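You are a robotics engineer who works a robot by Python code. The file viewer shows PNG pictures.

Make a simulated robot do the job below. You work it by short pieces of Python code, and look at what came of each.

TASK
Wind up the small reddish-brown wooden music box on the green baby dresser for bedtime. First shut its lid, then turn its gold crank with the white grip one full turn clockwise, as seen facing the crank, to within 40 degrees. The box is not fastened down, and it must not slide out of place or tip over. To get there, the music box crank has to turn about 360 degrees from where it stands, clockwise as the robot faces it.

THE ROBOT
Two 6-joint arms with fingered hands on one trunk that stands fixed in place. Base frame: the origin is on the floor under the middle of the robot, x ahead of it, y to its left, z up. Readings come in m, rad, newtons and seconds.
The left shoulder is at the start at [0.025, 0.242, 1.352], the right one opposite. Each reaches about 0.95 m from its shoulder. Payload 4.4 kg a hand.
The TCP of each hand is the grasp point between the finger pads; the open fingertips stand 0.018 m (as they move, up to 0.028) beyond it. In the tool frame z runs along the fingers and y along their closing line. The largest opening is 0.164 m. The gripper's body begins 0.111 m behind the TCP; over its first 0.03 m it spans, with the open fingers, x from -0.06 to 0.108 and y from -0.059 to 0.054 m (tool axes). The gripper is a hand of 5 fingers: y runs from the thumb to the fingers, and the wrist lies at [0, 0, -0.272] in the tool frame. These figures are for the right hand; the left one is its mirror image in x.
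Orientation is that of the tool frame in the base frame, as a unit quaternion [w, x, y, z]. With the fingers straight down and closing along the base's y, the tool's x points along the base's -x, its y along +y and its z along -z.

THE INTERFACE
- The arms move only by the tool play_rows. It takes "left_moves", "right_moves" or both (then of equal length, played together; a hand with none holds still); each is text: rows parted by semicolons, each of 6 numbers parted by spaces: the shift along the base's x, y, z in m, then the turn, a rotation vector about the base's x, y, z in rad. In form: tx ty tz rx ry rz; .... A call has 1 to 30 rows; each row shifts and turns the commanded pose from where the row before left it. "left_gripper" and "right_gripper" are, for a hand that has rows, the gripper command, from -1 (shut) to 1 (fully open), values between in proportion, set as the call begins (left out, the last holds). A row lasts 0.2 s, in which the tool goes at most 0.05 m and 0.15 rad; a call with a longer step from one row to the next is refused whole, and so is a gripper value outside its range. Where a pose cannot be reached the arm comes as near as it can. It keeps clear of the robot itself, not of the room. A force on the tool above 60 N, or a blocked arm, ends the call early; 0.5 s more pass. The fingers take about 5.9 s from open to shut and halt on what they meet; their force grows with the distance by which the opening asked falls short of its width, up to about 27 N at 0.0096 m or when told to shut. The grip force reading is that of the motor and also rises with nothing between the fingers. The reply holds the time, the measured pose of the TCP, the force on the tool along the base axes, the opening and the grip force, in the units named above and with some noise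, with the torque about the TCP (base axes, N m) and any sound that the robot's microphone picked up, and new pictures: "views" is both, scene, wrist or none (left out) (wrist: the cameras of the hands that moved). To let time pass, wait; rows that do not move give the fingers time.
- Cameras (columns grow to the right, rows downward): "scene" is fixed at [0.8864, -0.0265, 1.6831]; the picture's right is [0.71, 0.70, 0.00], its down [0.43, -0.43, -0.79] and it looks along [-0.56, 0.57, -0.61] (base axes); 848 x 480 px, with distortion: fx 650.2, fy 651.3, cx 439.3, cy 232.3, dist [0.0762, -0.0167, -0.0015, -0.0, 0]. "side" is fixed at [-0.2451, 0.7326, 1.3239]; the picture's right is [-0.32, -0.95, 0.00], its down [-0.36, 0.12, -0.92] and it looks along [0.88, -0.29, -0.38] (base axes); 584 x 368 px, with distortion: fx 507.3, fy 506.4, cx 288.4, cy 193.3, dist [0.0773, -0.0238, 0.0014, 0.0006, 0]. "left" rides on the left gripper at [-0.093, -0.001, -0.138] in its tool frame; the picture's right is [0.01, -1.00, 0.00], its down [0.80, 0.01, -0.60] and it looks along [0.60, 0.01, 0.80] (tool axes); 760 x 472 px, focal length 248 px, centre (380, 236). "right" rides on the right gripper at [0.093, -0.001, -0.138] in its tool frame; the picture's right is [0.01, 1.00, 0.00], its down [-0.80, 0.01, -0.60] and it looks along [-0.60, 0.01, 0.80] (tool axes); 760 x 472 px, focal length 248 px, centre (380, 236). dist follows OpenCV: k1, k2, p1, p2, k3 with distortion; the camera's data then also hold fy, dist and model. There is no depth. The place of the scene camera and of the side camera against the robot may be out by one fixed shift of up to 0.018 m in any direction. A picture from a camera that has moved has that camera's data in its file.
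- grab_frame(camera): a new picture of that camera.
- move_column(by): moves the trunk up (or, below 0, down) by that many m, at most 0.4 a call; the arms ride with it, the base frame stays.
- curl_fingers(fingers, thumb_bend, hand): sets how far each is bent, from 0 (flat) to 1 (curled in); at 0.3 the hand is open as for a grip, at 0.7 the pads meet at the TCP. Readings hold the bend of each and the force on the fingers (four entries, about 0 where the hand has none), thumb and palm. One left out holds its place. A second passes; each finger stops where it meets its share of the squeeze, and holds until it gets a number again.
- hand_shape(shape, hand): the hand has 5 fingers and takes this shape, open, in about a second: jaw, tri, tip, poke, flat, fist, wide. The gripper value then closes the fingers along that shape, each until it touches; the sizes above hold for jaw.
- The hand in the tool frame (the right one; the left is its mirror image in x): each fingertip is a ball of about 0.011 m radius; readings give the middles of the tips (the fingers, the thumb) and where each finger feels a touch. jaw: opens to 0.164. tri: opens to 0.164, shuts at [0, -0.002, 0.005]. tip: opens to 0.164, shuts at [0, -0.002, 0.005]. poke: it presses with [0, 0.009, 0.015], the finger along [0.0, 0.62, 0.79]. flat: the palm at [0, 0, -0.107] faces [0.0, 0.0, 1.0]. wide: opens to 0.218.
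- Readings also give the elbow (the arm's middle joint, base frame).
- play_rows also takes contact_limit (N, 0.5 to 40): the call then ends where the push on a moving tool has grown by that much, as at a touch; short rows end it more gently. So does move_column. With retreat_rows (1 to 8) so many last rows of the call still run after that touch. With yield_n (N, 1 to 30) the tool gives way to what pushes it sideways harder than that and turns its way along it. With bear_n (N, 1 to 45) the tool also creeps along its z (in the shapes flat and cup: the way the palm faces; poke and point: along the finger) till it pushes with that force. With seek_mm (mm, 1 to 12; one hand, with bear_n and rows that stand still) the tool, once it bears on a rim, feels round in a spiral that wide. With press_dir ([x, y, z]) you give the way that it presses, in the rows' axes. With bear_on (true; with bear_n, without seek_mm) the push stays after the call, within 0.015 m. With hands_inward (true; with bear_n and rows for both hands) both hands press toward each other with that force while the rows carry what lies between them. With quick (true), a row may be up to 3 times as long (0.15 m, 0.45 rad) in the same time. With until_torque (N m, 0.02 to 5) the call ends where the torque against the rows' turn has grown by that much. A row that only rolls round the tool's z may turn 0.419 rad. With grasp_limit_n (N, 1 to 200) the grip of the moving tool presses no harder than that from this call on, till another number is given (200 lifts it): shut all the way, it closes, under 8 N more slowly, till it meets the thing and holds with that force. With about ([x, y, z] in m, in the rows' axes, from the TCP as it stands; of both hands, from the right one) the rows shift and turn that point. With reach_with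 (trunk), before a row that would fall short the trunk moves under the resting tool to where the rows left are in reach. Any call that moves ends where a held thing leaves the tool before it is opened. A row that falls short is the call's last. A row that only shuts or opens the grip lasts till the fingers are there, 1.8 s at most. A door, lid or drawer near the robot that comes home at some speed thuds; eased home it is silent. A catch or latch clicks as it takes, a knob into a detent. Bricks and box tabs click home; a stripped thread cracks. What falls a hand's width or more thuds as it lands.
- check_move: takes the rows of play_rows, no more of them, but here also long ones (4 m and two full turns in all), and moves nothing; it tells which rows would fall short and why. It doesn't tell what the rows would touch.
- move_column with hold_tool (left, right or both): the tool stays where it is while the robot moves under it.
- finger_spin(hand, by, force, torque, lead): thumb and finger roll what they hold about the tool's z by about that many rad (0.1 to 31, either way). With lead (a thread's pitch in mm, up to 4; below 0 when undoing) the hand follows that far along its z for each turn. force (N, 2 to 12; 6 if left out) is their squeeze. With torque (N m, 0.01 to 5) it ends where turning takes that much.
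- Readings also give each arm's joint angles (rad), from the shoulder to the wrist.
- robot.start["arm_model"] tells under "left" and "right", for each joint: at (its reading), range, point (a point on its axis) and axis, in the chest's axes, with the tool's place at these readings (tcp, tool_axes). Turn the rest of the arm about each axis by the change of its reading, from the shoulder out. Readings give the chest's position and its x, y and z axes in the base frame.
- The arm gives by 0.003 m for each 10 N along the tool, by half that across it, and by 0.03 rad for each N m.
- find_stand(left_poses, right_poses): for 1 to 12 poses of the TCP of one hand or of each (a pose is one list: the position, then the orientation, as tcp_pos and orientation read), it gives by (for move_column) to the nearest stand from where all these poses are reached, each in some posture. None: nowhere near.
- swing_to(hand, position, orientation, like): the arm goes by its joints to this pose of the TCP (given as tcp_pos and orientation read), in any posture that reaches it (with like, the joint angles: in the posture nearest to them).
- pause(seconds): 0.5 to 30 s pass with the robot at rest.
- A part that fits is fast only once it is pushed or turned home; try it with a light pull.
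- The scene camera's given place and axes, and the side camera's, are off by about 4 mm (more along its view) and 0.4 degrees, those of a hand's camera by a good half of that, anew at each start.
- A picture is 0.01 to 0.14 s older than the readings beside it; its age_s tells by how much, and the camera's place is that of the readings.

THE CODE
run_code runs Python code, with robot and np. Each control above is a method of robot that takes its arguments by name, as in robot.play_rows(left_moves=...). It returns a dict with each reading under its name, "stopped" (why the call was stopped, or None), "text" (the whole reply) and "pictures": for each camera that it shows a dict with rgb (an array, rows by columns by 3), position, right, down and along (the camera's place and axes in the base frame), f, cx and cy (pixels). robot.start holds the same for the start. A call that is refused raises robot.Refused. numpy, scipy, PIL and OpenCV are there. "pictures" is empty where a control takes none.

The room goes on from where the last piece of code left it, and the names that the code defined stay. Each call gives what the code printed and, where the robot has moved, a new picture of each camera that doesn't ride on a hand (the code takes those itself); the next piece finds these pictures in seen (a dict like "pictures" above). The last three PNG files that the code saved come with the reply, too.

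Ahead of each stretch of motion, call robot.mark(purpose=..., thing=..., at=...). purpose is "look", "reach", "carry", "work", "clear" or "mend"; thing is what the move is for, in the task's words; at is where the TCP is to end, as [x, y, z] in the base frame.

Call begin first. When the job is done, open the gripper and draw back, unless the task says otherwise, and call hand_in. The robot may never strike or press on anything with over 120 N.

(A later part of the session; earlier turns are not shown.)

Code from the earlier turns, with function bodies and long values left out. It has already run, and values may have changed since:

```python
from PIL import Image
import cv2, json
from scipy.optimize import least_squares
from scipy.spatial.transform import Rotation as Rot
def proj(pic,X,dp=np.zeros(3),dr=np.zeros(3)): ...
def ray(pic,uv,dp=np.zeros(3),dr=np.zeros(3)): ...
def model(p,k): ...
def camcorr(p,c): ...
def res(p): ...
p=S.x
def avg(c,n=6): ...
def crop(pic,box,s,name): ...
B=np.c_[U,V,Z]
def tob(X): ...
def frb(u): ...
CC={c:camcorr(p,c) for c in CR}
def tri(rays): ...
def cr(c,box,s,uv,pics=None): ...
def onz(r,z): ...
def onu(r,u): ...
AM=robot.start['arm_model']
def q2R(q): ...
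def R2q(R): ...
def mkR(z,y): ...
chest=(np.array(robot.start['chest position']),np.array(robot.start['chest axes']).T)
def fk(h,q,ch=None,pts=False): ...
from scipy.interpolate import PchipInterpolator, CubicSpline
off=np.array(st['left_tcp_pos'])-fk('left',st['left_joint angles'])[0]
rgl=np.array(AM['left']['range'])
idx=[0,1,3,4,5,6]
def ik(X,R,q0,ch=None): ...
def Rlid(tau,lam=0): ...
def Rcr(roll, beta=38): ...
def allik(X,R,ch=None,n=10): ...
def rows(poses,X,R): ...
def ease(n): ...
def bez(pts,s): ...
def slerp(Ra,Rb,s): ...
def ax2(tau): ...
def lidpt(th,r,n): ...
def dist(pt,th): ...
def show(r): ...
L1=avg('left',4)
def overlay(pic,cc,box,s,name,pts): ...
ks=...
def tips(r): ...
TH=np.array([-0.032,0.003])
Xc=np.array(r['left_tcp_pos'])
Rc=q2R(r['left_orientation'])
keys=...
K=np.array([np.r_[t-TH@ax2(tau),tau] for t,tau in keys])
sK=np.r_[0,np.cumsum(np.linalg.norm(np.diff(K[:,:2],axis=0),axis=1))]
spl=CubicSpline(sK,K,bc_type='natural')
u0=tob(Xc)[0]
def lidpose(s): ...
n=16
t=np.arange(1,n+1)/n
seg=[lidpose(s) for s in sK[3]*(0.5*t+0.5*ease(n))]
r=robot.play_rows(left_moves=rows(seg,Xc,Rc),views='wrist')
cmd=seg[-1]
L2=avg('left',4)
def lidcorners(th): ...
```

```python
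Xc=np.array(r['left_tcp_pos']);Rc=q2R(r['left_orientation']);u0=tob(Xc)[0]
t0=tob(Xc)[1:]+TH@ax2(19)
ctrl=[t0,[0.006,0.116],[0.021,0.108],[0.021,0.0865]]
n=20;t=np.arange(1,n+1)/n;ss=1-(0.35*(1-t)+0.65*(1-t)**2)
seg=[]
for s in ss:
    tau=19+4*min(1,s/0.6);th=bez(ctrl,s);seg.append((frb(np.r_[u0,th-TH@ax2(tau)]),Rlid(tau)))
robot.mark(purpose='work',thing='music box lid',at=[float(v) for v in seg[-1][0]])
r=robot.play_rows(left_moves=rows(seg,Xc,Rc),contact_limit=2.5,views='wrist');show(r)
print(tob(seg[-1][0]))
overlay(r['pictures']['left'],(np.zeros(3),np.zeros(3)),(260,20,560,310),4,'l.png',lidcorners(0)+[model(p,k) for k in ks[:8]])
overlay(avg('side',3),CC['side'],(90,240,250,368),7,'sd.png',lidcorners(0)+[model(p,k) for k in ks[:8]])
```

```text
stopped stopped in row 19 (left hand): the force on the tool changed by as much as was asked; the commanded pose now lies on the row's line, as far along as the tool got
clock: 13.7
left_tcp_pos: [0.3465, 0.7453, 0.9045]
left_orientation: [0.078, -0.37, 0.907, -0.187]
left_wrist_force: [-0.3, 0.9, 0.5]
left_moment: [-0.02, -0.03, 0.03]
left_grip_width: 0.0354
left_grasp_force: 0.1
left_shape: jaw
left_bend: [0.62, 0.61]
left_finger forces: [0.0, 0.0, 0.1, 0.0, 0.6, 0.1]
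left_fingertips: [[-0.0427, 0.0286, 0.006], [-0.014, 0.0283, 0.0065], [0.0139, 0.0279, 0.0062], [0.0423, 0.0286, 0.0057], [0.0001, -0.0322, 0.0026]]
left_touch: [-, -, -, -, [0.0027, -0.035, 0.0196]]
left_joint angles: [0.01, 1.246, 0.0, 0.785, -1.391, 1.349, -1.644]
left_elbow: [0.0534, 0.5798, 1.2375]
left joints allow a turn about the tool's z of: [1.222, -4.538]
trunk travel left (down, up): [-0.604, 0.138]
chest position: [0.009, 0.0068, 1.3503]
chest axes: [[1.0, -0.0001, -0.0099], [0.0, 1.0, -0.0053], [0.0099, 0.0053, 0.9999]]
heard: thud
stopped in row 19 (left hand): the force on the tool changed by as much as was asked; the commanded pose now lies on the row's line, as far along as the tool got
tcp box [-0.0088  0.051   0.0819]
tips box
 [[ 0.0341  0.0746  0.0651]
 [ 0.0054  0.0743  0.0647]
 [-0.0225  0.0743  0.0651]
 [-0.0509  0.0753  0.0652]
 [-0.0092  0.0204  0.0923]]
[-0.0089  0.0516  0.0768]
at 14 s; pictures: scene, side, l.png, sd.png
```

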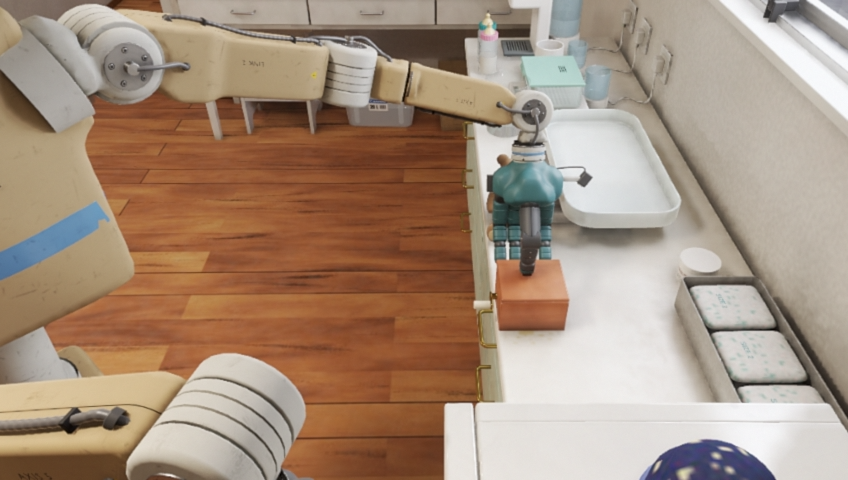

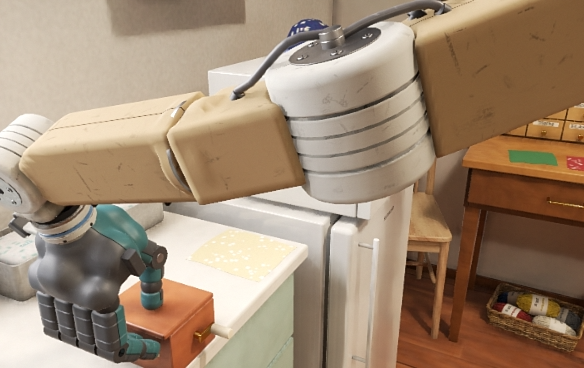

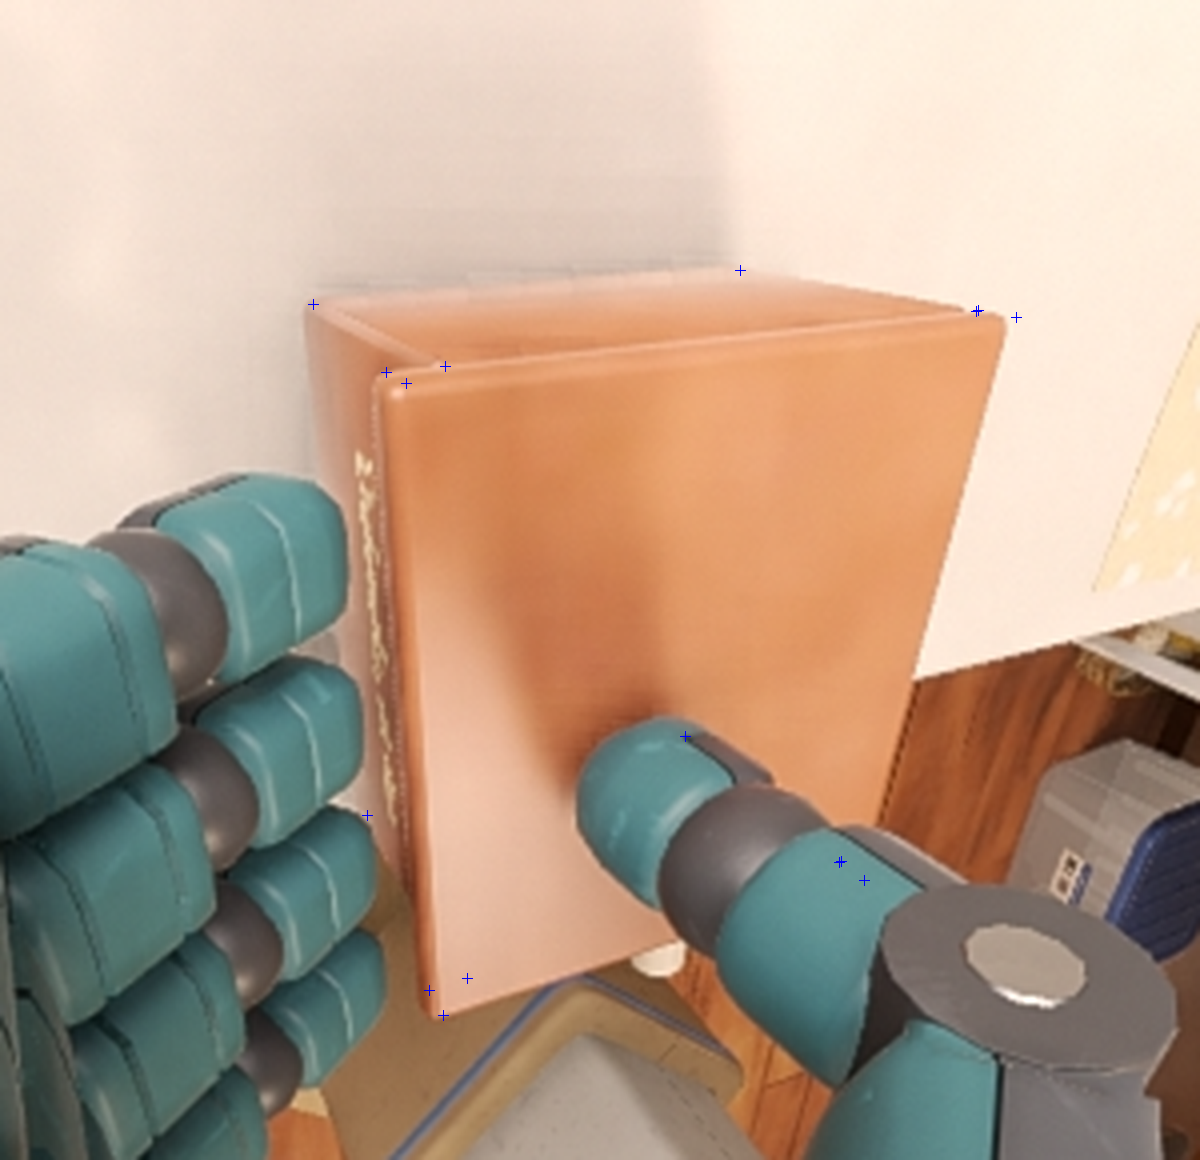

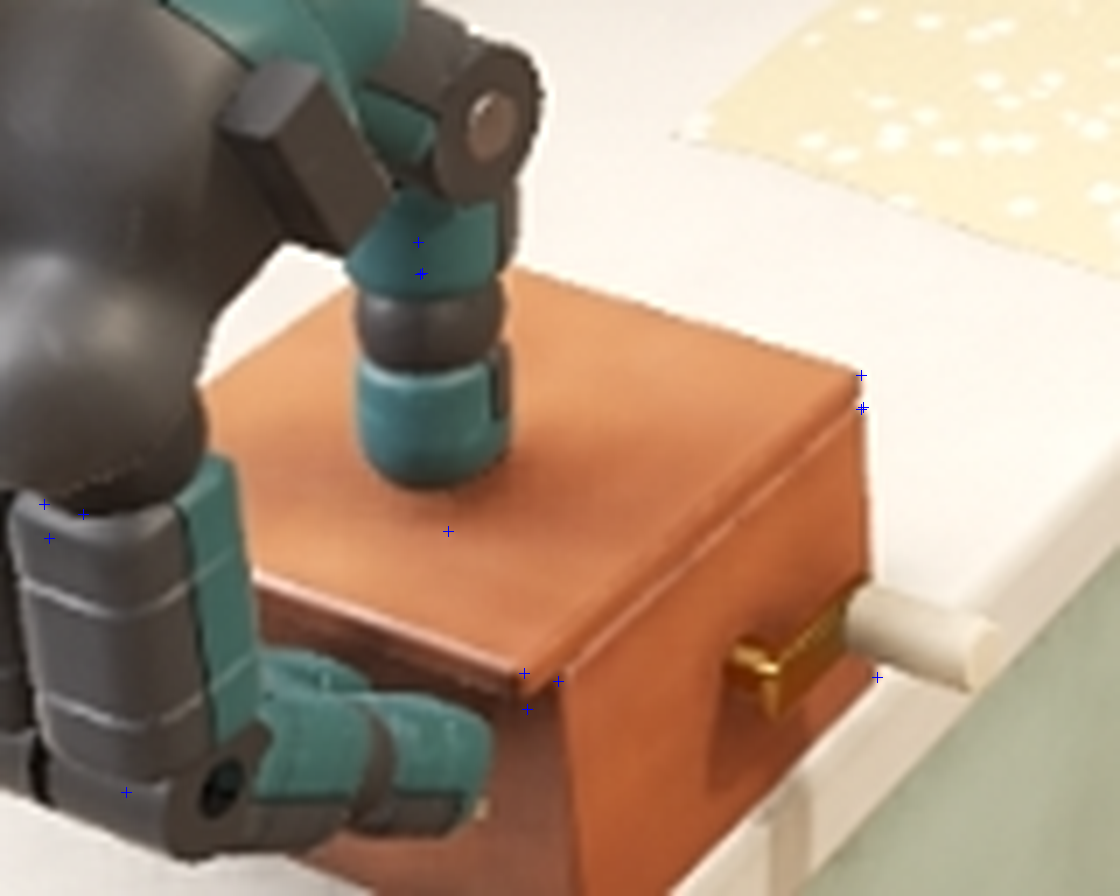

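```python
Xc=np.array(r['left_tcp_pos']);Rc=q2R(r['left_orientation']);qc=np.array(r['left_joint angles'])
print('fk err',fk('left',qc)[0]+off-Xc,Rot.from_matrix(fk('left',qc)[1]@Rc.T).as_rotvec())
for roll,beta in [(60,25),(70,28),(80,28),(90,28),(80,33)]:
    Rk=Rcr(roll,beta);q=np.array([-0.62,0.7,0,1.4,-2.3,-0.6,-1.8]);qs=[]
    for a in np.radians(np.arange(0,360,30)):
        q,e=ik(frb([-0.095,0.031*np.cos(a),0.04+0.031*np.sin(a)]),Rk,q);qs.append(np.r_[q[idx],e])
    print(roll,beta,np.min(qs,0).round(2),np.max(qs,0).round(2))
Rk=Rcr(80,28)
Xpre=frb([-0.15,-0.018,0.08])
qpre,e=ik(Xpre,Rk,q);print(qpre,e)
for lift in [[0,0,0],[-0.03,0.012,0.04]]:
    ql,e=ik(Xc+B@lift,Rc,qc);print('lift',lift)
    for s in np.linspace(0,1,11):
        x,R=fk('left',ql+(qpre-ql)*s);print(tob(x+off),tob(x+off+R@[-0.055,0.03,0.015]),tob(x+off+R@[0.055,0.03,0.015]))
```

```text
fk err [ 0.0025  0.0017 -0.0007] [ 0.0047 -0.003   0.0017]
60 25 [-0.73  0.64  1.43 -2.18 -0.5  -2.56  0.  ] [-0.6   0.8   1.68 -1.75 -0.41 -2.16  0.  ]
70 28 [-0.71  0.65  1.33 -2.45 -0.59 -2.05  0.  ] [-0.58  0.8   1.59 -2.1  -0.47 -1.74  0.  ]
80 28 [-0.67  0.62  1.22 -2.55 -0.72 -1.75  0.  ] [-0.53  0.76  1.5  -2.28 -0.57 -1.51  0.  ]
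90 28 [-0.62  0.59  1.1  -2.61 -0.85 -1.51  0.  ] [-0.48  0.71  1.41 -2.39 -0.69 -1.31  0.  ]
80 33 [-0.67  0.66  1.16 -2.69 -0.76 -1.55  0.  ] [-0.52  0.8   1.45 -2.44 -0.6  -1.35  0.  ]
[-0.7774  0.6793  0.      1.6566 -2.235  -0.6009 -1.8557] 6.937989899184565e-15
lift [0, 0, 0]
[-0.0088  0.051   0.0819] [0.0464 0.0722 0.0564] [-0.0636  0.073   0.056 ]
[-0.005   0.061   0.0321] [0.0534 0.0824 0.0152] [-0.0557  0.0867  0.0018]
[-0.0044  0.0674 -0.0078] [ 0.0564  0.0872 -0.0157] [-0.0497  0.097  -0.0427]
[-0.0072  0.0687 -0.0373] [ 0.055   0.0858 -0.0359] [-0.0459  0.1019 -0.0766]
[-0.0136  0.0644 -0.0557] [ 0.0484  0.0781 -0.0449] [-0.0447  0.1004 -0.0992]
[-0.0242  0.0548 -0.0625] [ 0.0361  0.0652 -0.0424] [-0.0465  0.0926 -0.1097]
[-0.0394  0.0411 -0.0572] [ 0.0176  0.0487 -0.0282] [-0.0521  0.0793 -0.1075]
[-0.0593  0.0249 -0.0399] [-0.0074  0.0308 -0.0022] [-0.0621  0.0622 -0.0923]
[-0.0843  0.0083 -0.0106] [-0.0391  0.014   0.035 ] [-0.0768  0.0434 -0.064 ]
[-0.1144 -0.0066  0.0298] [-0.0775  0.0003  0.0822] [-0.0969  0.0255 -0.0231]
[-0.15  -0.018  0.08 ] [-0.1227 -0.0084  0.1375] [-0.1227  0.0107  0.0292]
lift [-0.03, 0.012, 0.04]
[-0.0388  0.063   0.1219] [0.0164 0.0842 0.0964] [-0.0936  0.085   0.096 ]
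[-0.0362  0.0741  0.0698] [0.022  0.0956 0.0522] [-0.0872  0.0987  0.0392]
[-0.036   0.0811  0.0273] [0.0244 0.1014 0.0182] [-0.0822  0.1087 -0.0082]
[-0.0382  0.0827 -0.0049] [ 0.0236  0.1009 -0.0051] [-0.0781  0.1134 -0.0452]
[-0.0428  0.0786 -0.0263] [ 0.0191  0.0939 -0.0173] [-0.0752  0.1117 -0.071 ]
[-0.0502  0.0688 -0.0363] [ 0.0103  0.0812 -0.018 ] [-0.074   0.1036 -0.085 ]
[-0.0609  0.0543 -0.0349] [-0.0035  0.0642 -0.0073] [-0.0752  0.0898 -0.0867]
[-0.0755  0.0366 -0.0218] [-0.0231  0.0447  0.0147] [-0.0797  0.0717 -0.0757]
[-0.0948  0.0174  0.0024] [-0.0491  0.0248  0.0472] [-0.0884  0.051  -0.0522]
[-0.1195 -0.0014  0.0368] [-0.0822  0.0065  0.0888] [-0.1024  0.03   -0.0168]
[-0.15  -0.018  0.08 ] [-0.1227 -0.0084  0.1375] [-0.1227  0.0107  0.0292]
at 14 s; pictures: none, as the robot has not moved
```

```python
b0=tob(Xc)
Xpre=frb([-0.14,-0.020,0.078])
ctrl=[Xc,frb(b0+[-0.01,0.015,0.07]),frb([-0.16,0.02,0.16]),Xpre]
n=22;ss=ease(n)
qpre,e=ik(Xpre,Rk,qpre)
def wristpath(qend):
    out=[];q=qc.copy();qs=[]
    qa,_=ik(Xc,Rc,qc)
    for s in ss:
        w=np.clip((s-0.06)/0.94,0,1);q=q.copy();q[4:]=qa[4:]+(qend[4:]-qa[4:])*w;X=bez(ctrl,s)
        def f(v): qq=q.copy();qq[[0,1,3]]=v;return fk('left',qq)[0]+off-X
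        q[[0,1,3]]=least_squares(f,q[[0,1,3]]).x;out.append((X,fk('left',q)[1]));qs.append(q)
    return out,np.array(qs)
def rep(path,qs):
    Rp=Rc;tot=0
    for (x,R),q in zip(path,qs):
        d=Rot.from_matrix(R@Rp.T).magnitude();tot+=d;Rp=R
        print(tob(x).round(3),'z',(R[:,2]@B).round(2),'y',(R[:,1]@B).round(2),q[idx].round(2),round(d,3))
    print('total',tot)
pa,qa_=wristpath(qpre);rep(pa,qa_)
ps=[(bez(ctrl,s),slerp(Rc,Rk,np.clip((s-0.06)/0.94,0,1))) for s in ss];q=qc;qs=[]
for x,R in ps: q,e=ik(x,R,q);qs.append(q)
rep(ps,qs)
for pp in (pa,ps): print(robot.check_move(left_moves=rows(pp,Xc,Rc))['text'])
```

```text
[-0.009  0.051  0.083] z [-0.   -0.39 -0.92] y [ 0.01  0.92 -0.39] [-0.    1.25  0.8  -1.38  1.35 -1.64] 0.006
[-0.01   0.052  0.087] z [-0.   -0.38 -0.92] y [ 0.03  0.92 -0.38] [-0.01  1.26  0.82 -1.38  1.35 -1.64] 0.018
[-0.011  0.053  0.092] z [-0.01 -0.37 -0.93] y [ 0.05  0.93 -0.37] [-0.03  1.28  0.85 -1.38  1.35 -1.64] 0.03
[-0.014  0.054  0.099] z [ 0.01 -0.3  -0.95] y [ 0.17  0.94 -0.3 ] [-0.1   1.32  0.99 -1.41  1.29 -1.65] 0.137
[-0.019  0.054  0.106] z [ 0.06 -0.21 -0.98] y [ 0.32  0.93 -0.19] [-0.21  1.39  1.16 -1.45  1.2  -1.66] 0.189
[-0.026  0.054  0.114] z [ 0.11 -0.13 -0.99] y [ 0.47  0.88 -0.07] [-0.32  1.47  1.32 -1.49  1.1  -1.67] 0.198
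[-0.035  0.052  0.121] z [ 0.17 -0.06 -0.98] y [0.61 0.79 0.06] [-0.44  1.56  1.46 -1.54  0.98 -1.68] 0.205
[-0.045  0.05   0.127] z [ 0.22  0.01 -0.98] y [0.73 0.66 0.17] [-0.57  1.68  1.59 -1.6   0.85 -1.69] 0.215
[-0.058  0.046  0.132] z [ 0.26  0.06 -0.96] y [0.84 0.47 0.26] [-0.71  1.83  1.7  -1.66  0.72 -1.71] 0.237
[-0.072  0.042  0.136] z [ 0.28  0.16 -0.95] y [0.93 0.18 0.31] [-0.9   2.08  1.78 -1.72  0.58 -1.72] 0.318
[-0.086  0.036  0.137] z [ 0.29  0.22 -0.93] y [ 0.96 -0.11  0.27] [-1.07  2.32  1.8  -1.78  0.44 -1.74] 0.304
[-0.099  0.03   0.136] z [ 0.3   0.06 -0.95] y [ 0.95 -0.08  0.29] [-1.08  2.21  1.8  -1.84  0.3  -1.75] 0.164
[-0.112  0.023  0.133] z [ 0.31 -0.1  -0.95] y [ 0.95 -0.04  0.31] [-1.08  2.09  1.8  -1.9   0.16 -1.77] 0.166
[-0.122  0.016  0.128] z [ 0.33 -0.25 -0.91] y [0.94 0.02 0.34] [-1.09  1.96  1.8  -1.96  0.03 -1.78] 0.166
[-0.131  0.009  0.122] z [ 0.37 -0.38 -0.85] y [0.93 0.09 0.36] [-1.09  1.83  1.8  -2.02 -0.1  -1.8 ] 0.162
[-0.137  0.002  0.114] z [ 0.41 -0.49 -0.77] y [0.91 0.16 0.38] [-1.09  1.7   1.8  -2.07 -0.22 -1.81] 0.153
[-0.14  -0.004  0.106] z [ 0.46 -0.57 -0.68] y [0.89 0.23 0.4 ] [-1.09  1.59  1.79 -2.11 -0.32 -1.82] 0.136
[-0.142 -0.009  0.097] z [ 0.3  -0.53 -0.79] y [ 0.91 -0.1   0.41] [-1.23  1.9   1.75 -2.15 -0.41 -1.83] 0.344
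[-0.142 -0.014  0.09 ] z [ 0.19 -0.48 -0.85] y [ 0.87 -0.33  0.38] [-1.33  2.1   1.69 -2.19 -0.49 -1.84] 0.232
[-0.141 -0.017  0.084] z [ 0.12 -0.46 -0.88] y [ 0.82 -0.45  0.35] [-1.39  2.21  1.64 -2.21 -0.54 -1.84] 0.135
[-0.14  -0.019  0.079] z [ 0.09 -0.44 -0.89] y [ 0.79 -0.52  0.33] [-1.43  2.27  1.6  -2.23 -0.58 -1.85] 0.077
[-0.14  -0.02   0.078] z [ 0.07 -0.43 -0.9 ] y [ 0.78 -0.54  0.32] [-1.44  2.29  1.59 -2.23 -0.59 -1.85] 0.026
total 3.6205969768886503
[-0.009  0.051  0.083] z [ 0.   -0.4  -0.92] y [ 0.01  0.92 -0.4 ] [-0.    1.25  0.8  -1.38  1.35 -1.64] 0.0
[-0.01   0.052  0.087] z [ 0.   -0.4  -0.92] y [ 0.01  0.92 -0.4 ] [-0.02  1.26  0.81 -1.37  1.35 -1.63] 0.0
[-0.011  0.053  0.092] z [ 0.   -0.4  -0.92] y [ 0.01  0.92 -0.4 ] [-0.04  1.28  0.83 -1.34  1.34 -1.62] 0.0
[-0.014  0.054  0.099] z [ 0.04 -0.4  -0.92] y [ 0.03  0.92 -0.39] [-0.14  1.32  0.94 -1.26  1.25 -1.6 ] 0.045
[-0.019  0.054  0.106] z [ 0.1  -0.39 -0.91] y [ 0.07  0.92 -0.39] [-0.3   1.4   1.09 -1.15  1.09 -1.6 ] 0.074
[-0.026  0.054  0.114] z [ 0.18 -0.39 -0.9 ] y [ 0.11  0.92 -0.38] [-0.49  1.49  1.23 -0.99  0.89 -1.65] 0.085
[-0.035  0.052  0.121] z [ 0.25 -0.39 -0.89] y [ 0.16  0.92 -0.36] [-0.71  1.62  1.37 -0.73  0.63 -1.79] 0.095
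[-0.045  0.05   0.127] z [ 0.34 -0.39 -0.86] y [ 0.2   0.92 -0.34] [-1.13  1.93  1.49  0.39  0.4  -2.67] 0.102
[-0.058  0.046  0.132] z [ 0.42 -0.39 -0.82] y [ 0.25  0.92 -0.31] [-1.12  1.87  1.55  0.61  0.32 -3.  ] 0.108
[-0.072  0.042  0.136] z [ 0.51 -0.39 -0.77] y [ 0.29  0.92 -0.28] [-0.99  1.71  1.6   0.42  0.2  -3.  ] 0.112
[-0.086  0.036  0.137] z [ 0.58 -0.4  -0.71] y [ 0.34  0.91 -0.23] [-0.9   1.57  1.65  0.24  0.09 -3.  ] 0.113
[-0.099  0.03   0.136] z [ 0.65 -0.4  -0.64] y [ 0.37  0.91 -0.19] [-1.15  1.67  1.86 -1.21 -0.47 -1.57] 0.113
[-0.112  0.023  0.133] z [ 0.71 -0.41 -0.57] y [ 0.4   0.9  -0.14] [-1.15  1.58  1.93 -1.16 -0.55 -1.78] 0.112
[-0.122  0.016  0.128] z [ 0.77 -0.42 -0.49] y [ 0.43  0.9  -0.09] [-1.11  1.43  1.96 -1.2  -0.57 -1.95] 0.108
[-0.131  0.009  0.122] z [ 0.81 -0.42 -0.41] y [ 0.45  0.89 -0.05] [-1.03  1.22  1.95 -1.31 -0.53 -2.09] 0.102
[-0.137  0.002  0.114] z [ 0.84 -0.43 -0.34] y [0.46 0.89 0.  ] [-0.96  1.06  1.91 -1.48 -0.5  -2.12] 0.095
[-0.14  -0.004  0.106] z [ 0.86 -0.44 -0.27] y [0.47 0.88 0.04] [-0.91  0.93  1.86 -1.68 -0.49 -2.08] 0.085
[-0.142 -0.009  0.097] z [ 0.87 -0.45 -0.21] y [0.47 0.88 0.08] [-0.86  0.84  1.8  -1.87 -0.5  -2.01] 0.074
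[-0.142 -0.014  0.09 ] z [ 0.88 -0.45 -0.15] y [0.47 0.87 0.11] [-0.82  0.77  1.74 -2.03 -0.53 -1.94] 0.061
[-0.141 -0.017  0.084] z [ 0.88 -0.46 -0.11] y [0.47 0.87 0.13] [-0.78  0.72  1.69 -2.15 -0.56 -1.89] 0.046
[-0.14  -0.019  0.079] z [ 0.88 -0.46 -0.09] y [0.47 0.87 0.15] [-0.76  0.69  1.65 -2.21 -0.58 -1.86] 0.029
[-0.14  -0.02   0.078] z [ 0.88 -0.46 -0.08] y [0.47 0.87 0.15] [-0.75  0.69  1.64 -2.23 -0.59 -1.85] 0.01
total 1.5690090401905517
left hand would fall short: row 12, 13, 14, 15, 16, 17, 18, 19, 20, 21, 22 (row 12: the arm can't take that pose from this posture; short by 0.007 m and 0.087 rad; another posture of the arm reaches the last pose; with reach_with the robot looks for a place from which the rows are in reach)
left fingertips at the last pose, as now bent (base frame): [[0.335, 0.565, 0.916], [0.333, 0.592, 0.908], [0.331, 0.619, 0.899], [0.329, 0.647, 0.89], [0.275, 0.596, 0.887]]
left hand would fall short: row 9, 10, 11, 12, 13, 14, 15, 16, 17, 19 (row 9: the arm can't take that pose from this posture; short by 0.011 m and 0.087 rad; another posture of the arm reaches the last pose; with reach_with the robot looks for a place from which the rows are in reach)
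left fingertips at the last pose, as now bent (base frame): [[0.306, 0.626, 0.946], [0.303, 0.629, 0.917], [0.3, 0.632, 0.89], [0.297, 0.636, 0.861], [0.316, 0.573, 0.895]]
at 14 s; pictures: scene, side
```

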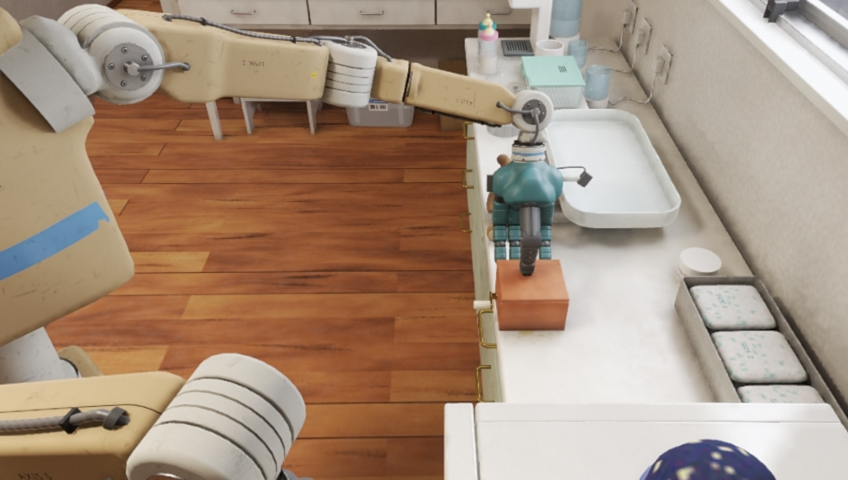

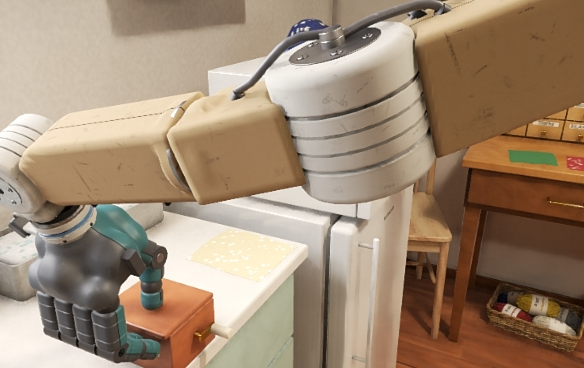

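```python
m=AM['left'];AX=[np.array(a)/max(np.linalg.norm(a),1e-9) for a in m['axis']];PT=np.array(m['point'])
def fkv(Q):
    N=len(Q);R=np.tile(np.eye(3),(N,1,1));t=np.zeros((N,3))
    for j,i in enumerate(idx):
        Ri=Rot.from_rotvec(np.outer(Q[:,j]-m['at'][i],AX[i])).as_matrix()
        t=t+np.einsum('nij,nj->ni',R,PT[i]-Ri@PT[i]);R=R@Ri
    X=chest[0]+(R@np.array(m['tcp'])+t)@chest[1].T+off
    return X,chest[1]@R@np.array(m['tool_axes']).T
HP=np.array([[x,y,z] for x in(-0.043,0,0.043) for y,z in((0.0285,0.006),(0.07,-0.055))]+[[0,-0.032,0.003],[0,-0.07,-0.055]])
def sdbox(Pb,lo,hi):
    d=np.maximum(np.array(lo)-Pb,Pb-np.array(hi));return np.linalg.norm(np.maximum(d,0),axis=-1)+np.minimum(d.max(-1),0)
def clear(X,R,H=HP):
    Pb=tob(X[:,None]+np.einsum('nij,kj->nki',R,H))
    return np.minimum.reduce([sdbox(Pb,[-0.059,-0.049,0],[0.059,0.058,0.076]),sdbox(Pb,[-0.064,-0.37,-0.8],[0.4,1,0]),sdbox(Pb,[-0.105,-0.03,0.032],[-0.05,0.007,0.048])])-0.016
def opt(qa,qb,N=22):
    s=np.linspace(0,1,N+1);Q0=qa+np.outer(s,qb-qa);need=np.minimum(np.minimum(s*0.18,0.03),0.025+(1-s)*0.1)[:,None]
    def f(v):
        Q=np.vstack([qa,v.reshape(-1,6),qb]);X,R=fkv(Q)
        dR=Rot.from_matrix(R[1:]@R[:-1].transpose(0,2,1)).as_rotvec();dX=np.diff(X,axis=0);dQ=np.diff(Q,axis=0)
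        D=np.c_[dX*10,dR*1.2,dQ*0.6];D2=np.diff(np.vstack([np.zeros(12),D,np.zeros(12)]),axis=0)
        return np.r_[D.ravel(),2*D2.ravel(),40*np.maximum(need-clear(X,R),0).ravel(),5*np.maximum(rgl[idx,0]+0.2-Q,0).ravel(),5*np.maximum(Q-rgl[idx,1]+0.2,0).ravel()]
    Q0[:,0]-=0.35*np.sin(np.pi*s);Q0[:,2]+=0.3*np.sin(np.pi*s)
    S=least_squares(f,Q0[1:-1].ravel(),max_nfev=60);return np.vstack([qa,S.x.reshape(-1,6),qb]),S.cost
qa,_=ik(Xc,Rc,qc)
qflip=qpre.copy();qflip[4]+=np.pi;qflip[5]*=-1;qflip[6]+=np.pi;qflip,e=ik(Xpre,Rk,qflip)
plans={}
for nm,qb in [('neg',qpre),('pos',qflip)]:
    Q,c=opt(qa[idx],qb[idx]);X,R=fkv(Q);path=list(zip(X[1:],R[1:]));plans[nm]=path
    print(nm,c,clear(X,R).min(1).round(3));rep(path,[np.insert(q,2,0) for q in Q[1:]])
    print(robot.check_move(left_moves=rows(path,Xc,Rc))['text'])
```

```text
neg 1.2317681688818007 [-0.     0.007  0.016  0.024  0.029  0.03   0.029  0.029  0.03   0.03   0.03   0.03   0.03   0.029  0.029  0.031  0.036  0.043  0.042  0.037  0.033  0.022
  0.001]
[-0.015  0.058  0.089] z [ 0.   -0.4  -0.92] y [ 0.01  0.92 -0.4 ] [-0.06  1.28  0.84 -1.32  1.33 -1.64] 0.004
[-0.025  0.066  0.098] z [ 0.01 -0.4  -0.92] y [ 0.02  0.92 -0.4 ] [-0.16  1.33  0.91 -1.24  1.29 -1.63] 0.01
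[-0.038  0.073  0.106] z [ 0.01 -0.4  -0.92] y [ 0.04  0.92 -0.4 ] [-0.27  1.38  0.99 -1.14  1.24 -1.64] 0.016
[-0.052  0.077  0.111] z [ 0.01 -0.4  -0.92] y [ 0.06  0.92 -0.39] [-0.38  1.44  1.08 -1.04  1.16 -1.66] 0.022
[-0.066  0.08   0.111] z [ 0.02 -0.38 -0.92] y [ 0.08  0.92 -0.38] [-0.5   1.49  1.16 -0.96  1.07 -1.69] 0.027
[-0.079  0.082  0.106] z [ 0.04 -0.37 -0.93] y [ 0.1   0.93 -0.36] [-0.61  1.54  1.24 -0.89  0.97 -1.71] 0.033
[-0.09   0.083  0.097] z [ 0.07 -0.35 -0.93] y [ 0.12  0.93 -0.34] [-0.71  1.58  1.32 -0.84  0.84 -1.74] 0.041
[-0.098  0.083  0.084] z [ 0.11 -0.33 -0.94] y [ 0.14  0.94 -0.32] [-0.79  1.6   1.4  -0.81  0.71 -1.75] 0.054
[-0.104  0.083  0.071] z [ 0.18 -0.32 -0.93] y [ 0.15  0.94 -0.3 ] [-0.85  1.6   1.48 -0.82  0.56 -1.76] 0.068
[-0.11   0.082  0.058] z [ 0.26 -0.32 -0.91] y [ 0.17  0.94 -0.28] [-0.9   1.57  1.55 -0.85  0.4  -1.77] 0.082
[-0.116  0.081  0.047] z [ 0.34 -0.32 -0.88] y [ 0.19  0.94 -0.27] [-0.93  1.52  1.61 -0.92  0.25 -1.77] 0.096
[-0.122  0.079  0.039] z [ 0.44 -0.33 -0.84] y [ 0.22  0.94 -0.26] [-0.95  1.44  1.66 -1.01  0.12 -1.78] 0.108
[-0.129  0.074  0.034] z [ 0.53 -0.35 -0.77] y [ 0.25  0.93 -0.25] [-0.96  1.35  1.7  -1.13 -0.   -1.79] 0.116
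[-0.135  0.068  0.033] z [ 0.61 -0.37 -0.7 ] y [ 0.29  0.93 -0.23] [-0.96  1.24  1.73 -1.25 -0.11 -1.81] 0.12
[-0.142  0.06   0.036] z [ 0.68 -0.38 -0.62] y [ 0.33  0.92 -0.2 ] [-0.95  1.15  1.75 -1.39 -0.19 -1.83] 0.12
[-0.148  0.05   0.042] z [ 0.74 -0.39 -0.54] y [ 0.37  0.91 -0.16] [-0.95  1.05  1.77 -1.53 -0.27 -1.85] 0.118
[-0.154  0.04   0.048] z [ 0.79 -0.41 -0.46] y [ 0.4   0.91 -0.11] [-0.93  0.96  1.77 -1.67 -0.34 -1.86] 0.116
[-0.159  0.029  0.056] z [ 0.83 -0.41 -0.37] y [ 0.43  0.9  -0.05] [-0.92  0.88  1.77 -1.81 -0.4  -1.87] 0.113
[-0.162  0.018  0.063] z [ 0.86 -0.42 -0.29] y [0.44 0.9  0.01] [-0.89  0.8   1.75 -1.94 -0.46 -1.88] 0.108
[-0.161  0.006  0.07 ] z [ 0.88 -0.43 -0.21] y [0.45 0.89 0.07] [-0.86  0.74  1.73 -2.06 -0.52 -1.88] 0.101
[-0.155 -0.007  0.075] z [ 0.88 -0.45 -0.14] y [0.46 0.88 0.12] [-0.81  0.7   1.69 -2.16 -0.56 -1.87] 0.089
[-0.14  -0.02   0.078] z [ 0.88 -0.46 -0.08] y [0.47 0.87 0.15] [-0.75  0.69  1.64 -2.23 -0.59 -1.85] 0.068
total 1.6306660674668965
every row is in reach
left fingertips at the last pose, as now bent (base frame): [[0.307, 0.625, 0.946], [0.303, 0.629, 0.917], [0.3, 0.632, 0.89], [0.297, 0.636, 0.861], [0.316, 0.573, 0.895]]
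pos 2.082739868476308 [-0.     0.007  0.016  0.024  0.029  0.034  0.035  0.034  0.031  0.03   0.03   0.034  0.042  0.043  0.039  0.04   0.044  0.05   0.049  0.04   0.032  0.02
  0.001]
[-0.017  0.06   0.089] z [-0.02 -0.41 -0.91] y [-0.08  0.91 -0.41] [-0.02  1.27  0.78 -1.33  1.38 -1.59] 0.09
[-0.028  0.069  0.097] z [-0.04 -0.45 -0.89] y [-0.22  0.87 -0.43] [-0.06  1.29  0.76 -1.25  1.41 -1.49] 0.153
[-0.042  0.076  0.105] z [-0.06 -0.5  -0.86] y [-0.4   0.8  -0.44] [-0.1   1.3   0.74 -1.16  1.44 -1.36] 0.193
[-0.055  0.08   0.112] z [-0.07 -0.56 -0.82] y [-0.58  0.69 -0.43] [-0.14  1.31  0.71 -1.05  1.48 -1.21] 0.219
[-0.068  0.08   0.116] z [-0.07 -0.64 -0.77] y [-0.75  0.54 -0.38] [-0.18  1.3   0.69 -0.93  1.5  -1.05] 0.237
[-0.081  0.077  0.119] z [-0.05 -0.71 -0.7 ] y [-0.88  0.36 -0.31] [-0.23  1.29  0.68 -0.8   1.51 -0.89] 0.249
[-0.092  0.073  0.121] z [-0.02 -0.79 -0.62] y [-0.97  0.17 -0.19] [-0.29  1.26  0.68 -0.67  1.52 -0.72] 0.256
[-0.102  0.068  0.122] z [ 0.02 -0.85 -0.53] y [-1.   -0.01 -0.03] [-0.34  1.23  0.7  -0.54  1.52 -0.54] 0.262
[-0.112  0.063  0.122] z [ 0.08 -0.9  -0.43] y [-0.98 -0.16  0.15] [-0.39  1.19  0.72 -0.41  1.5  -0.37] 0.266
[-0.121  0.058  0.12 ] z [ 0.15 -0.93 -0.34] y [-0.9  -0.27  0.35] [-0.44  1.14  0.76 -0.28  1.48 -0.2 ] 0.27
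[-0.128  0.053  0.118] z [ 0.24 -0.94 -0.24] y [-0.77 -0.33  0.55] [-0.49  1.09  0.82 -0.16  1.43 -0.03] 0.273
[-0.135  0.047  0.115] z [ 0.33 -0.93 -0.15] y [-0.61 -0.33  0.72] [-0.54  1.03  0.88 -0.04  1.38  0.14] 0.275
[-0.142  0.043  0.111] z [ 0.42 -0.9  -0.08] y [-0.42 -0.27  0.87] [-0.59  0.98  0.96  0.07  1.32  0.29] 0.276
[-0.148  0.038  0.107] z [ 0.51 -0.86 -0.01] y [-0.22 -0.15  0.96] [-0.63  0.92  1.05  0.18  1.24  0.44] 0.276
[-0.153  0.033  0.103] z [ 0.6  -0.8   0.03] y [-0.03  0.01  1.  ] [-0.68  0.86  1.15  0.28  1.16  0.59] 0.275
[-0.158  0.029  0.098] z [ 0.69 -0.73  0.04] y [0.14 0.19 0.97] [-0.72  0.81  1.25  0.39  1.06  0.72] 0.272
[-0.162  0.024  0.094] z [ 0.76 -0.65  0.04] y [0.27 0.38 0.89] [-0.75  0.77  1.35  0.49  0.97  0.84] 0.266
[-0.165  0.019  0.089] z [ 0.81 -0.58  0.02] y [0.37 0.55 0.75] [-0.78  0.73  1.45  0.59  0.87  0.95] 0.256
[-0.166  0.012  0.085] z [ 0.85 -0.52 -0.01] y [0.43 0.69 0.58] [-0.8   0.7   1.53  0.7   0.78  1.06] 0.24
[-0.163  0.005  0.081] z [ 0.88 -0.48 -0.05] y [0.46 0.79 0.4 ] [-0.81  0.69  1.6   0.8   0.7   1.15] 0.213
[-0.156 -0.006  0.079] z [ 0.88 -0.46 -0.08] y [0.46 0.85 0.25] [-0.79  0.68  1.64  0.88  0.63  1.23] 0.169
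[-0.14  -0.02   0.078] z [ 0.88 -0.46 -0.08] y [0.47 0.87 0.15] [-0.75  0.69  1.64  0.91  0.59  1.29] 0.099
total 5.082435263751255
every row is in reach
left fingertips at the last pose, as now bent (base frame): [[0.306, 0.626, 0.946], [0.303, 0.629, 0.917], [0.3, 0.633, 0.889], [0.296, 0.636, 0.861], [0.315, 0.573, 0.894]]
at 14 s; pictures: scene, side
```

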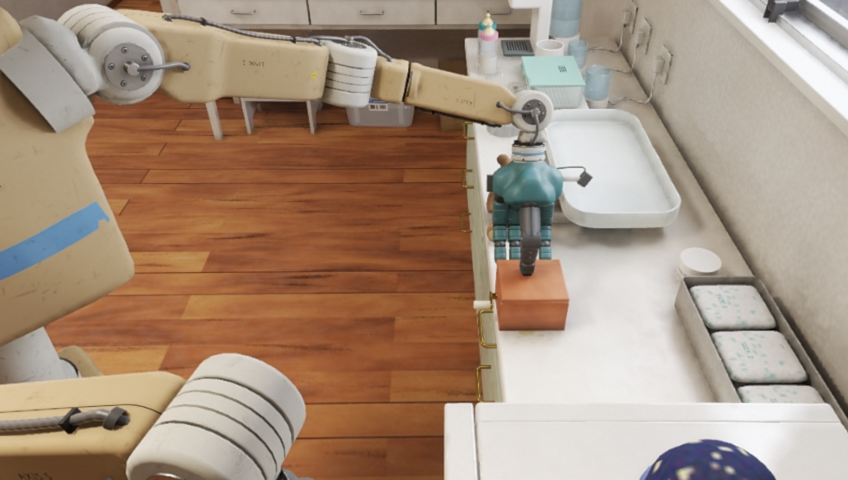

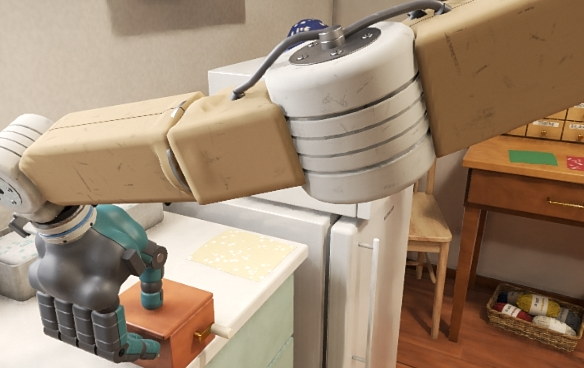

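```python
def opt(qa,qb,N=22):
    s=np.linspace(0,1,N+1);Q0=qa+np.outer(s,qb-qa);need=np.minimum(np.minimum(s*0.16,0.02+s*0.06),np.minimum(0.045,0.02+(1-s)*0.1))[:,None]
    def f(v):
        Q=np.vstack([qa,v.reshape(-1,6),qb]);X,R=fkv(Q)
        dR=Rot.from_matrix(R[1:]@R[:-1].transpose(0,2,1)).as_rotvec();dX=np.diff(X,axis=0);dQ=np.diff(Q,axis=0)
        D=np.c_[dX*18,dR*1.5,dQ*0.7];D2=np.diff(np.vstack([np.zeros(12),D,np.zeros(12)]),axis=0)
        return np.r_[D.ravel(),2.5*D2.ravel(),40*np.maximum(need-clear(X,R),0).ravel(),5*np.maximum(rgl[idx,0]+0.17-Q,0).ravel(),5*np.maximum(Q-rgl[idx,1]+0.2,0).ravel()]
    Q0[:,0]-=0.35*np.sin(np.pi*s);Q0[:,2]+=0.3*np.sin(np.pi*s)
    S=least_squares(f,Q0[1:-1].ravel(),max_nfev=100);return np.vstack([qa,S.x.reshape(-1,6),qb]),S.cost
Xpre=frb([-0.168,-0.005,0.072]);qpre,e=ik(Xpre,Rk,qpre)
Q,c=opt(qa[idx],qpre[idx]);X,R=fkv(Q);path=list(zip(X[1:],R[1:]))
print(c,clear(X,R).min(1).round(3));rep(path,[np.insert(q,2,0) for q in Q[1:]])
print(robot.check_move(left_moves=rows(path,Xc,Rc))['text'])
```

```text
1.6381334285318987 [-0.     0.006  0.014  0.022  0.027  0.03   0.035  0.038  0.041  0.044  0.045  0.043  0.043  0.044  0.044  0.045  0.044  0.042  0.043  0.038  0.036  0.035
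  0.032]
[-0.016  0.057  0.088] z [-0.   -0.41 -0.91] y [ 0.    0.91 -0.41] [-0.06  1.28  0.83 -1.32  1.34 -1.64] 0.01
[-0.028  0.064  0.095] z [-0.   -0.42 -0.91] y [ 0.    0.91 -0.42] [-0.15  1.32  0.89 -1.23  1.31 -1.63] 0.014
[-0.043  0.071  0.103] z [-0.01 -0.43 -0.9 ] y [-0.    0.9  -0.43] [-0.26  1.37  0.97 -1.12  1.26 -1.64] 0.012
[-0.06   0.078  0.107] z [-0.01 -0.43 -0.9 ] y [-0.    0.9  -0.43] [-0.38  1.42  1.04 -1.01  1.2  -1.65] 0.006
[-0.077  0.082  0.108] z [-0.01 -0.43 -0.9 ] y [-0.    0.9  -0.43] [-0.5   1.47  1.13 -0.91  1.12 -1.66] 0.006
[-0.092  0.086  0.104] z [ 0.   -0.41 -0.91] y [-0.    0.91 -0.41] [-0.61  1.52  1.21 -0.83  1.02 -1.68] 0.019
[-0.107  0.088  0.095] z [ 0.02 -0.39 -0.92] y [-0.    0.92 -0.39] [-0.72  1.56  1.29 -0.77  0.91 -1.69] 0.029
[-0.119  0.088  0.085] z [ 0.04 -0.37 -0.93] y [ 0.    0.93 -0.37] [-0.81  1.6   1.38 -0.74  0.79 -1.7 ] 0.037
[-0.131  0.086  0.074] z [ 0.08 -0.34 -0.94] y [ 0.02  0.94 -0.34] [-0.88  1.62  1.46 -0.72  0.66 -1.71] 0.045
[-0.14   0.082  0.062] z [ 0.12 -0.33 -0.94] y [ 0.04  0.94 -0.32] [-0.94  1.63  1.54 -0.73  0.53 -1.71] 0.056
[-0.148  0.076  0.051] z [ 0.19 -0.32 -0.93] y [ 0.08  0.95 -0.31] [-0.98  1.61  1.61 -0.77  0.39 -1.72] 0.073
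[-0.154  0.07   0.041] z [ 0.27 -0.33 -0.9 ] y [ 0.12  0.94 -0.31] [-1.    1.56  1.68 -0.85  0.25 -1.72] 0.095
[-0.158  0.063  0.035] z [ 0.37 -0.36 -0.86] y [ 0.17  0.93 -0.31] [-1.01  1.48  1.73 -0.97  0.12 -1.73] 0.121
[-0.16   0.056  0.033] z [ 0.48 -0.38 -0.79] y [ 0.23  0.92 -0.31] [-1.01  1.36  1.78 -1.12 -0.01 -1.74] 0.142
[-0.163  0.049  0.034] z [ 0.58 -0.4  -0.7 ] y [ 0.29  0.91 -0.29] [-1.    1.24  1.8  -1.29 -0.12 -1.76] 0.153
[-0.165  0.042  0.039] z [ 0.68 -0.42 -0.6 ] y [ 0.35  0.91 -0.24] [-0.98  1.11  1.81 -1.47 -0.22 -1.77] 0.156
[-0.166  0.033  0.045] z [ 0.75 -0.43 -0.5 ] y [ 0.39  0.9  -0.18] [-0.96  0.99  1.8  -1.66 -0.3  -1.79] 0.153
[-0.167  0.024  0.052] z [ 0.81 -0.43 -0.39] y [ 0.43  0.9  -0.1 ] [-0.93  0.88  1.78 -1.84 -0.38 -1.79] 0.147
[-0.167  0.015  0.058] z [ 0.85 -0.44 -0.29] y [ 0.45  0.89 -0.02] [-0.89  0.79  1.75 -2.   -0.45 -1.8 ] 0.137
[-0.168  0.006  0.064] z [ 0.87 -0.45 -0.2 ] y [0.46 0.88 0.05] [-0.86  0.72  1.7  -2.14 -0.53 -1.8 ] 0.122
[-0.168 -0.001  0.069] z [ 0.88 -0.46 -0.13] y [0.47 0.88 0.12] [-0.83  0.68  1.66 -2.25 -0.6  -1.8 ] 0.097
[-0.168 -0.005  0.072] z [ 0.88 -0.46 -0.08] y [0.47 0.87 0.15] [-0.81  0.65  1.63 -2.31 -0.64 -1.8 ] 0.059
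total 1.6902597424470183
every row is in reach
left fingertips at the last pose, as now bent (base frame): [[0.276, 0.616, 0.939], [0.273, 0.62, 0.911], [0.269, 0.623, 0.883], [0.266, 0.627, 0.855], [0.285, 0.564, 0.888]]
at 14 s; pictures: scene, side
```

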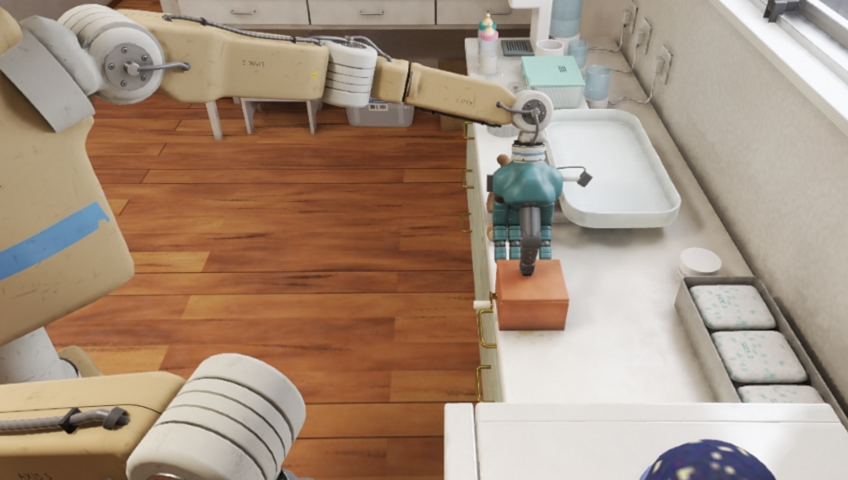

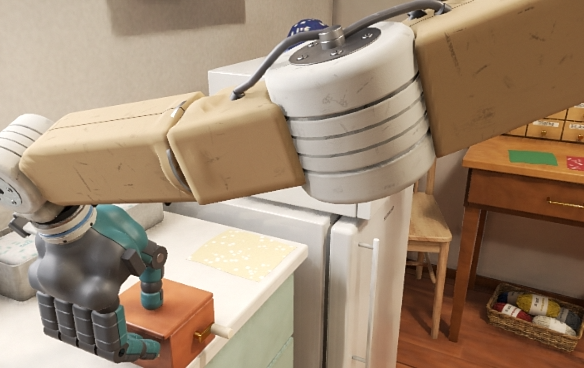

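```python
Q2=CubicSpline(np.linspace(0,1,len(Q)),Q)(np.linspace(0,1,27));X,R=fkv(Q2);path=list(zip(X[1:],R[1:]))
mv=rows(path,Xc,Rc);ck=robot.check_move(left_moves=mv)['text'];print(ck)
if 'every row is in reach' in ck:
    robot.mark(purpose='reach',thing='white grip of the music box crank',at=[float(v) for v in Xpre])
    r=robot.play_rows(left_moves=mv,views='wrist');show(r)
    if r['stopped'] is None and np.linalg.norm(np.array(r['left_tcp_pos'])-Xpre)<0.01:
        L3=avg('left',3);Image.fromarray(L3['rgb']).save('l3.png')
        r=robot.hand_shape(shape='poke',hand='left');show(r)
        L4=avg('left',3);Image.fromarray(L4['rgb']).save('l4.png')
```

```text
every row is in reach
left fingertips at the last pose, as now bent (base frame): [[0.276, 0.616, 0.94], [0.273, 0.62, 0.911], [0.269, 0.623, 0.883], [0.266, 0.627, 0.855], [0.285, 0.564, 0.889]]
stopped None
clock: 20.1
left_tcp_pos: [0.2734, 0.5944, 0.8934]
left_orientation: [0.664, -0.056, 0.73, 0.151]
left_wrist_force: [0.6, -0.8, -0.7]
left_moment: [0.02, 0.05, 0.0]
left_grip_width: 0.035
left_grasp_force: 0.1
left_shape: jaw
left_bend: [0.62, 0.61]
left_finger forces: [0.1, 0.1, 0.0, 0.0, 0.0, 0.1]
left_fingertips: [[-0.0427, 0.0286, 0.006], [-0.014, 0.0283, 0.0065], [0.0139, 0.0279, 0.0062], [0.0423, 0.0286, 0.0057], [0.0001, -0.0322, 0.0026]]
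left_joint angles: [-0.782, 0.648, 0.0, 1.606, -2.33, -0.651, -1.777]
left_elbow: [-0.2076, 0.4326, 1.1496]
left joints allow a turn about the tool's z of: [1.222, -4.712]
trunk travel left (down, up): [-0.604, 0.138]
chest position: [0.0068, 0.0038, 1.3507]
chest axes: [[1.0, 0.0, -0.008], [0.0, 1.0, -0.0038], [0.008, 0.0038, 1.0]]
tcp box [-0.167  -0.0045  0.0708]
tips box
 [[-0.1485  0.0107  0.1166]
 [-0.1481  0.0149  0.0882]
 [-0.1484  0.0193  0.0607]
 [-0.1484  0.0247  0.0328]
 [-0.1798 -0.0337  0.0658]]
stopped None
clock: 21.7
left_tcp_pos: [0.273, 0.5945, 0.8934]
left_orientation: [0.664, -0.055, 0.731, 0.15]
left_wrist_force: [0.1, 0.2, 0.0]
left_moment: [0.01, 0.0, 0.04]
left_grip_width: 0.0
left_grasp_force: 0.0
left_shape: poke
left_bend: [0.63, 0.83]
left_finger forces: [0.1, 0.1, 0.0, 0.0, 0.0, 0.1]
left_fingertips: [[-0.0432, 0.0297, -0.0116], [-0.0139, 0.0312, -0.0116], [0.0145, 0.0307, -0.0102], [0.0431, 0.0295, -0.0114], [0.0005, 0.0213, -0.0155]]
left_joint angles: [-0.784, 0.648, 0.0, 1.606, -2.328, -0.649, -1.777]
left_elbow: [-0.2092, 0.433, 1.1499]
trunk travel left (down, up): [-0.604, 0.138]
chest position: [0.0068, 0.0038, 1.3507]
chest axes: [[1.0, 0.0, -0.0079], [0.0, 1.0, -0.0038], [0.0079, 0.0038, 1.0]]
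tcp box [-0.1673 -0.0041  0.0708]
tips box
 [[-0.1637  0.0201  0.1186]
 [-0.1628  0.0262  0.0899]
 [-0.1617  0.0297  0.0617]
 [-0.1633  0.0339  0.0334]
 [-0.1709  0.0217  0.0745]]
at 22 s; pictures: scene, side, l3.png, l4.png
```

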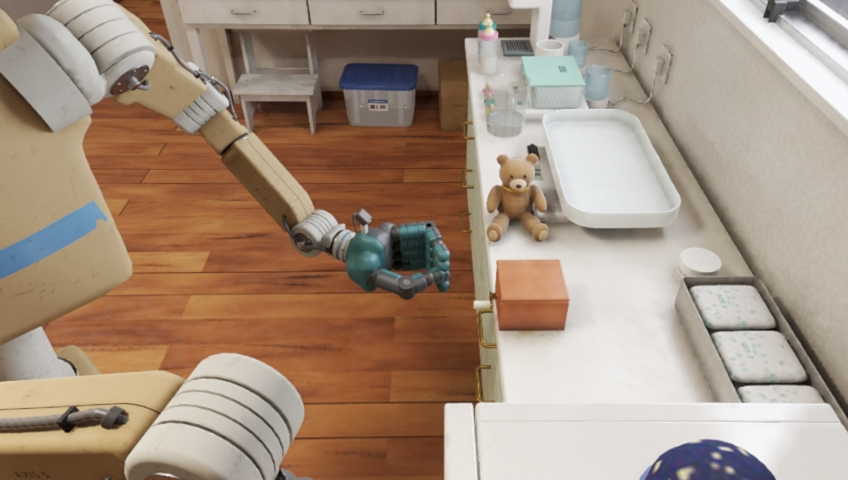

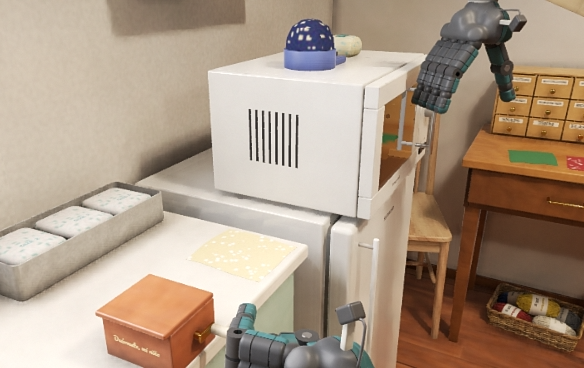

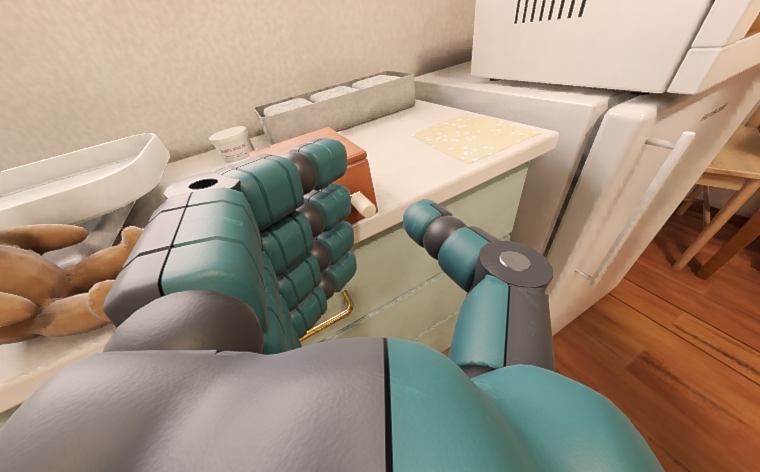

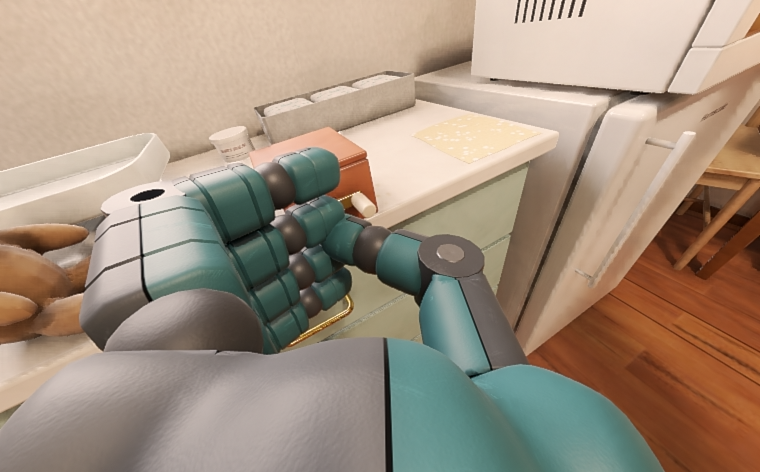

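```python
g=robot.grab_frame(camera='left');print(g['text'])
crop(g['pictures']['left'],(80,100,560,400),3,'l4.png')
crop(avg('scene',3),(330,190,590,345),6,'sc.png')
```

```text
taken
at 22 s; pictures: l4.png, sc.png
```

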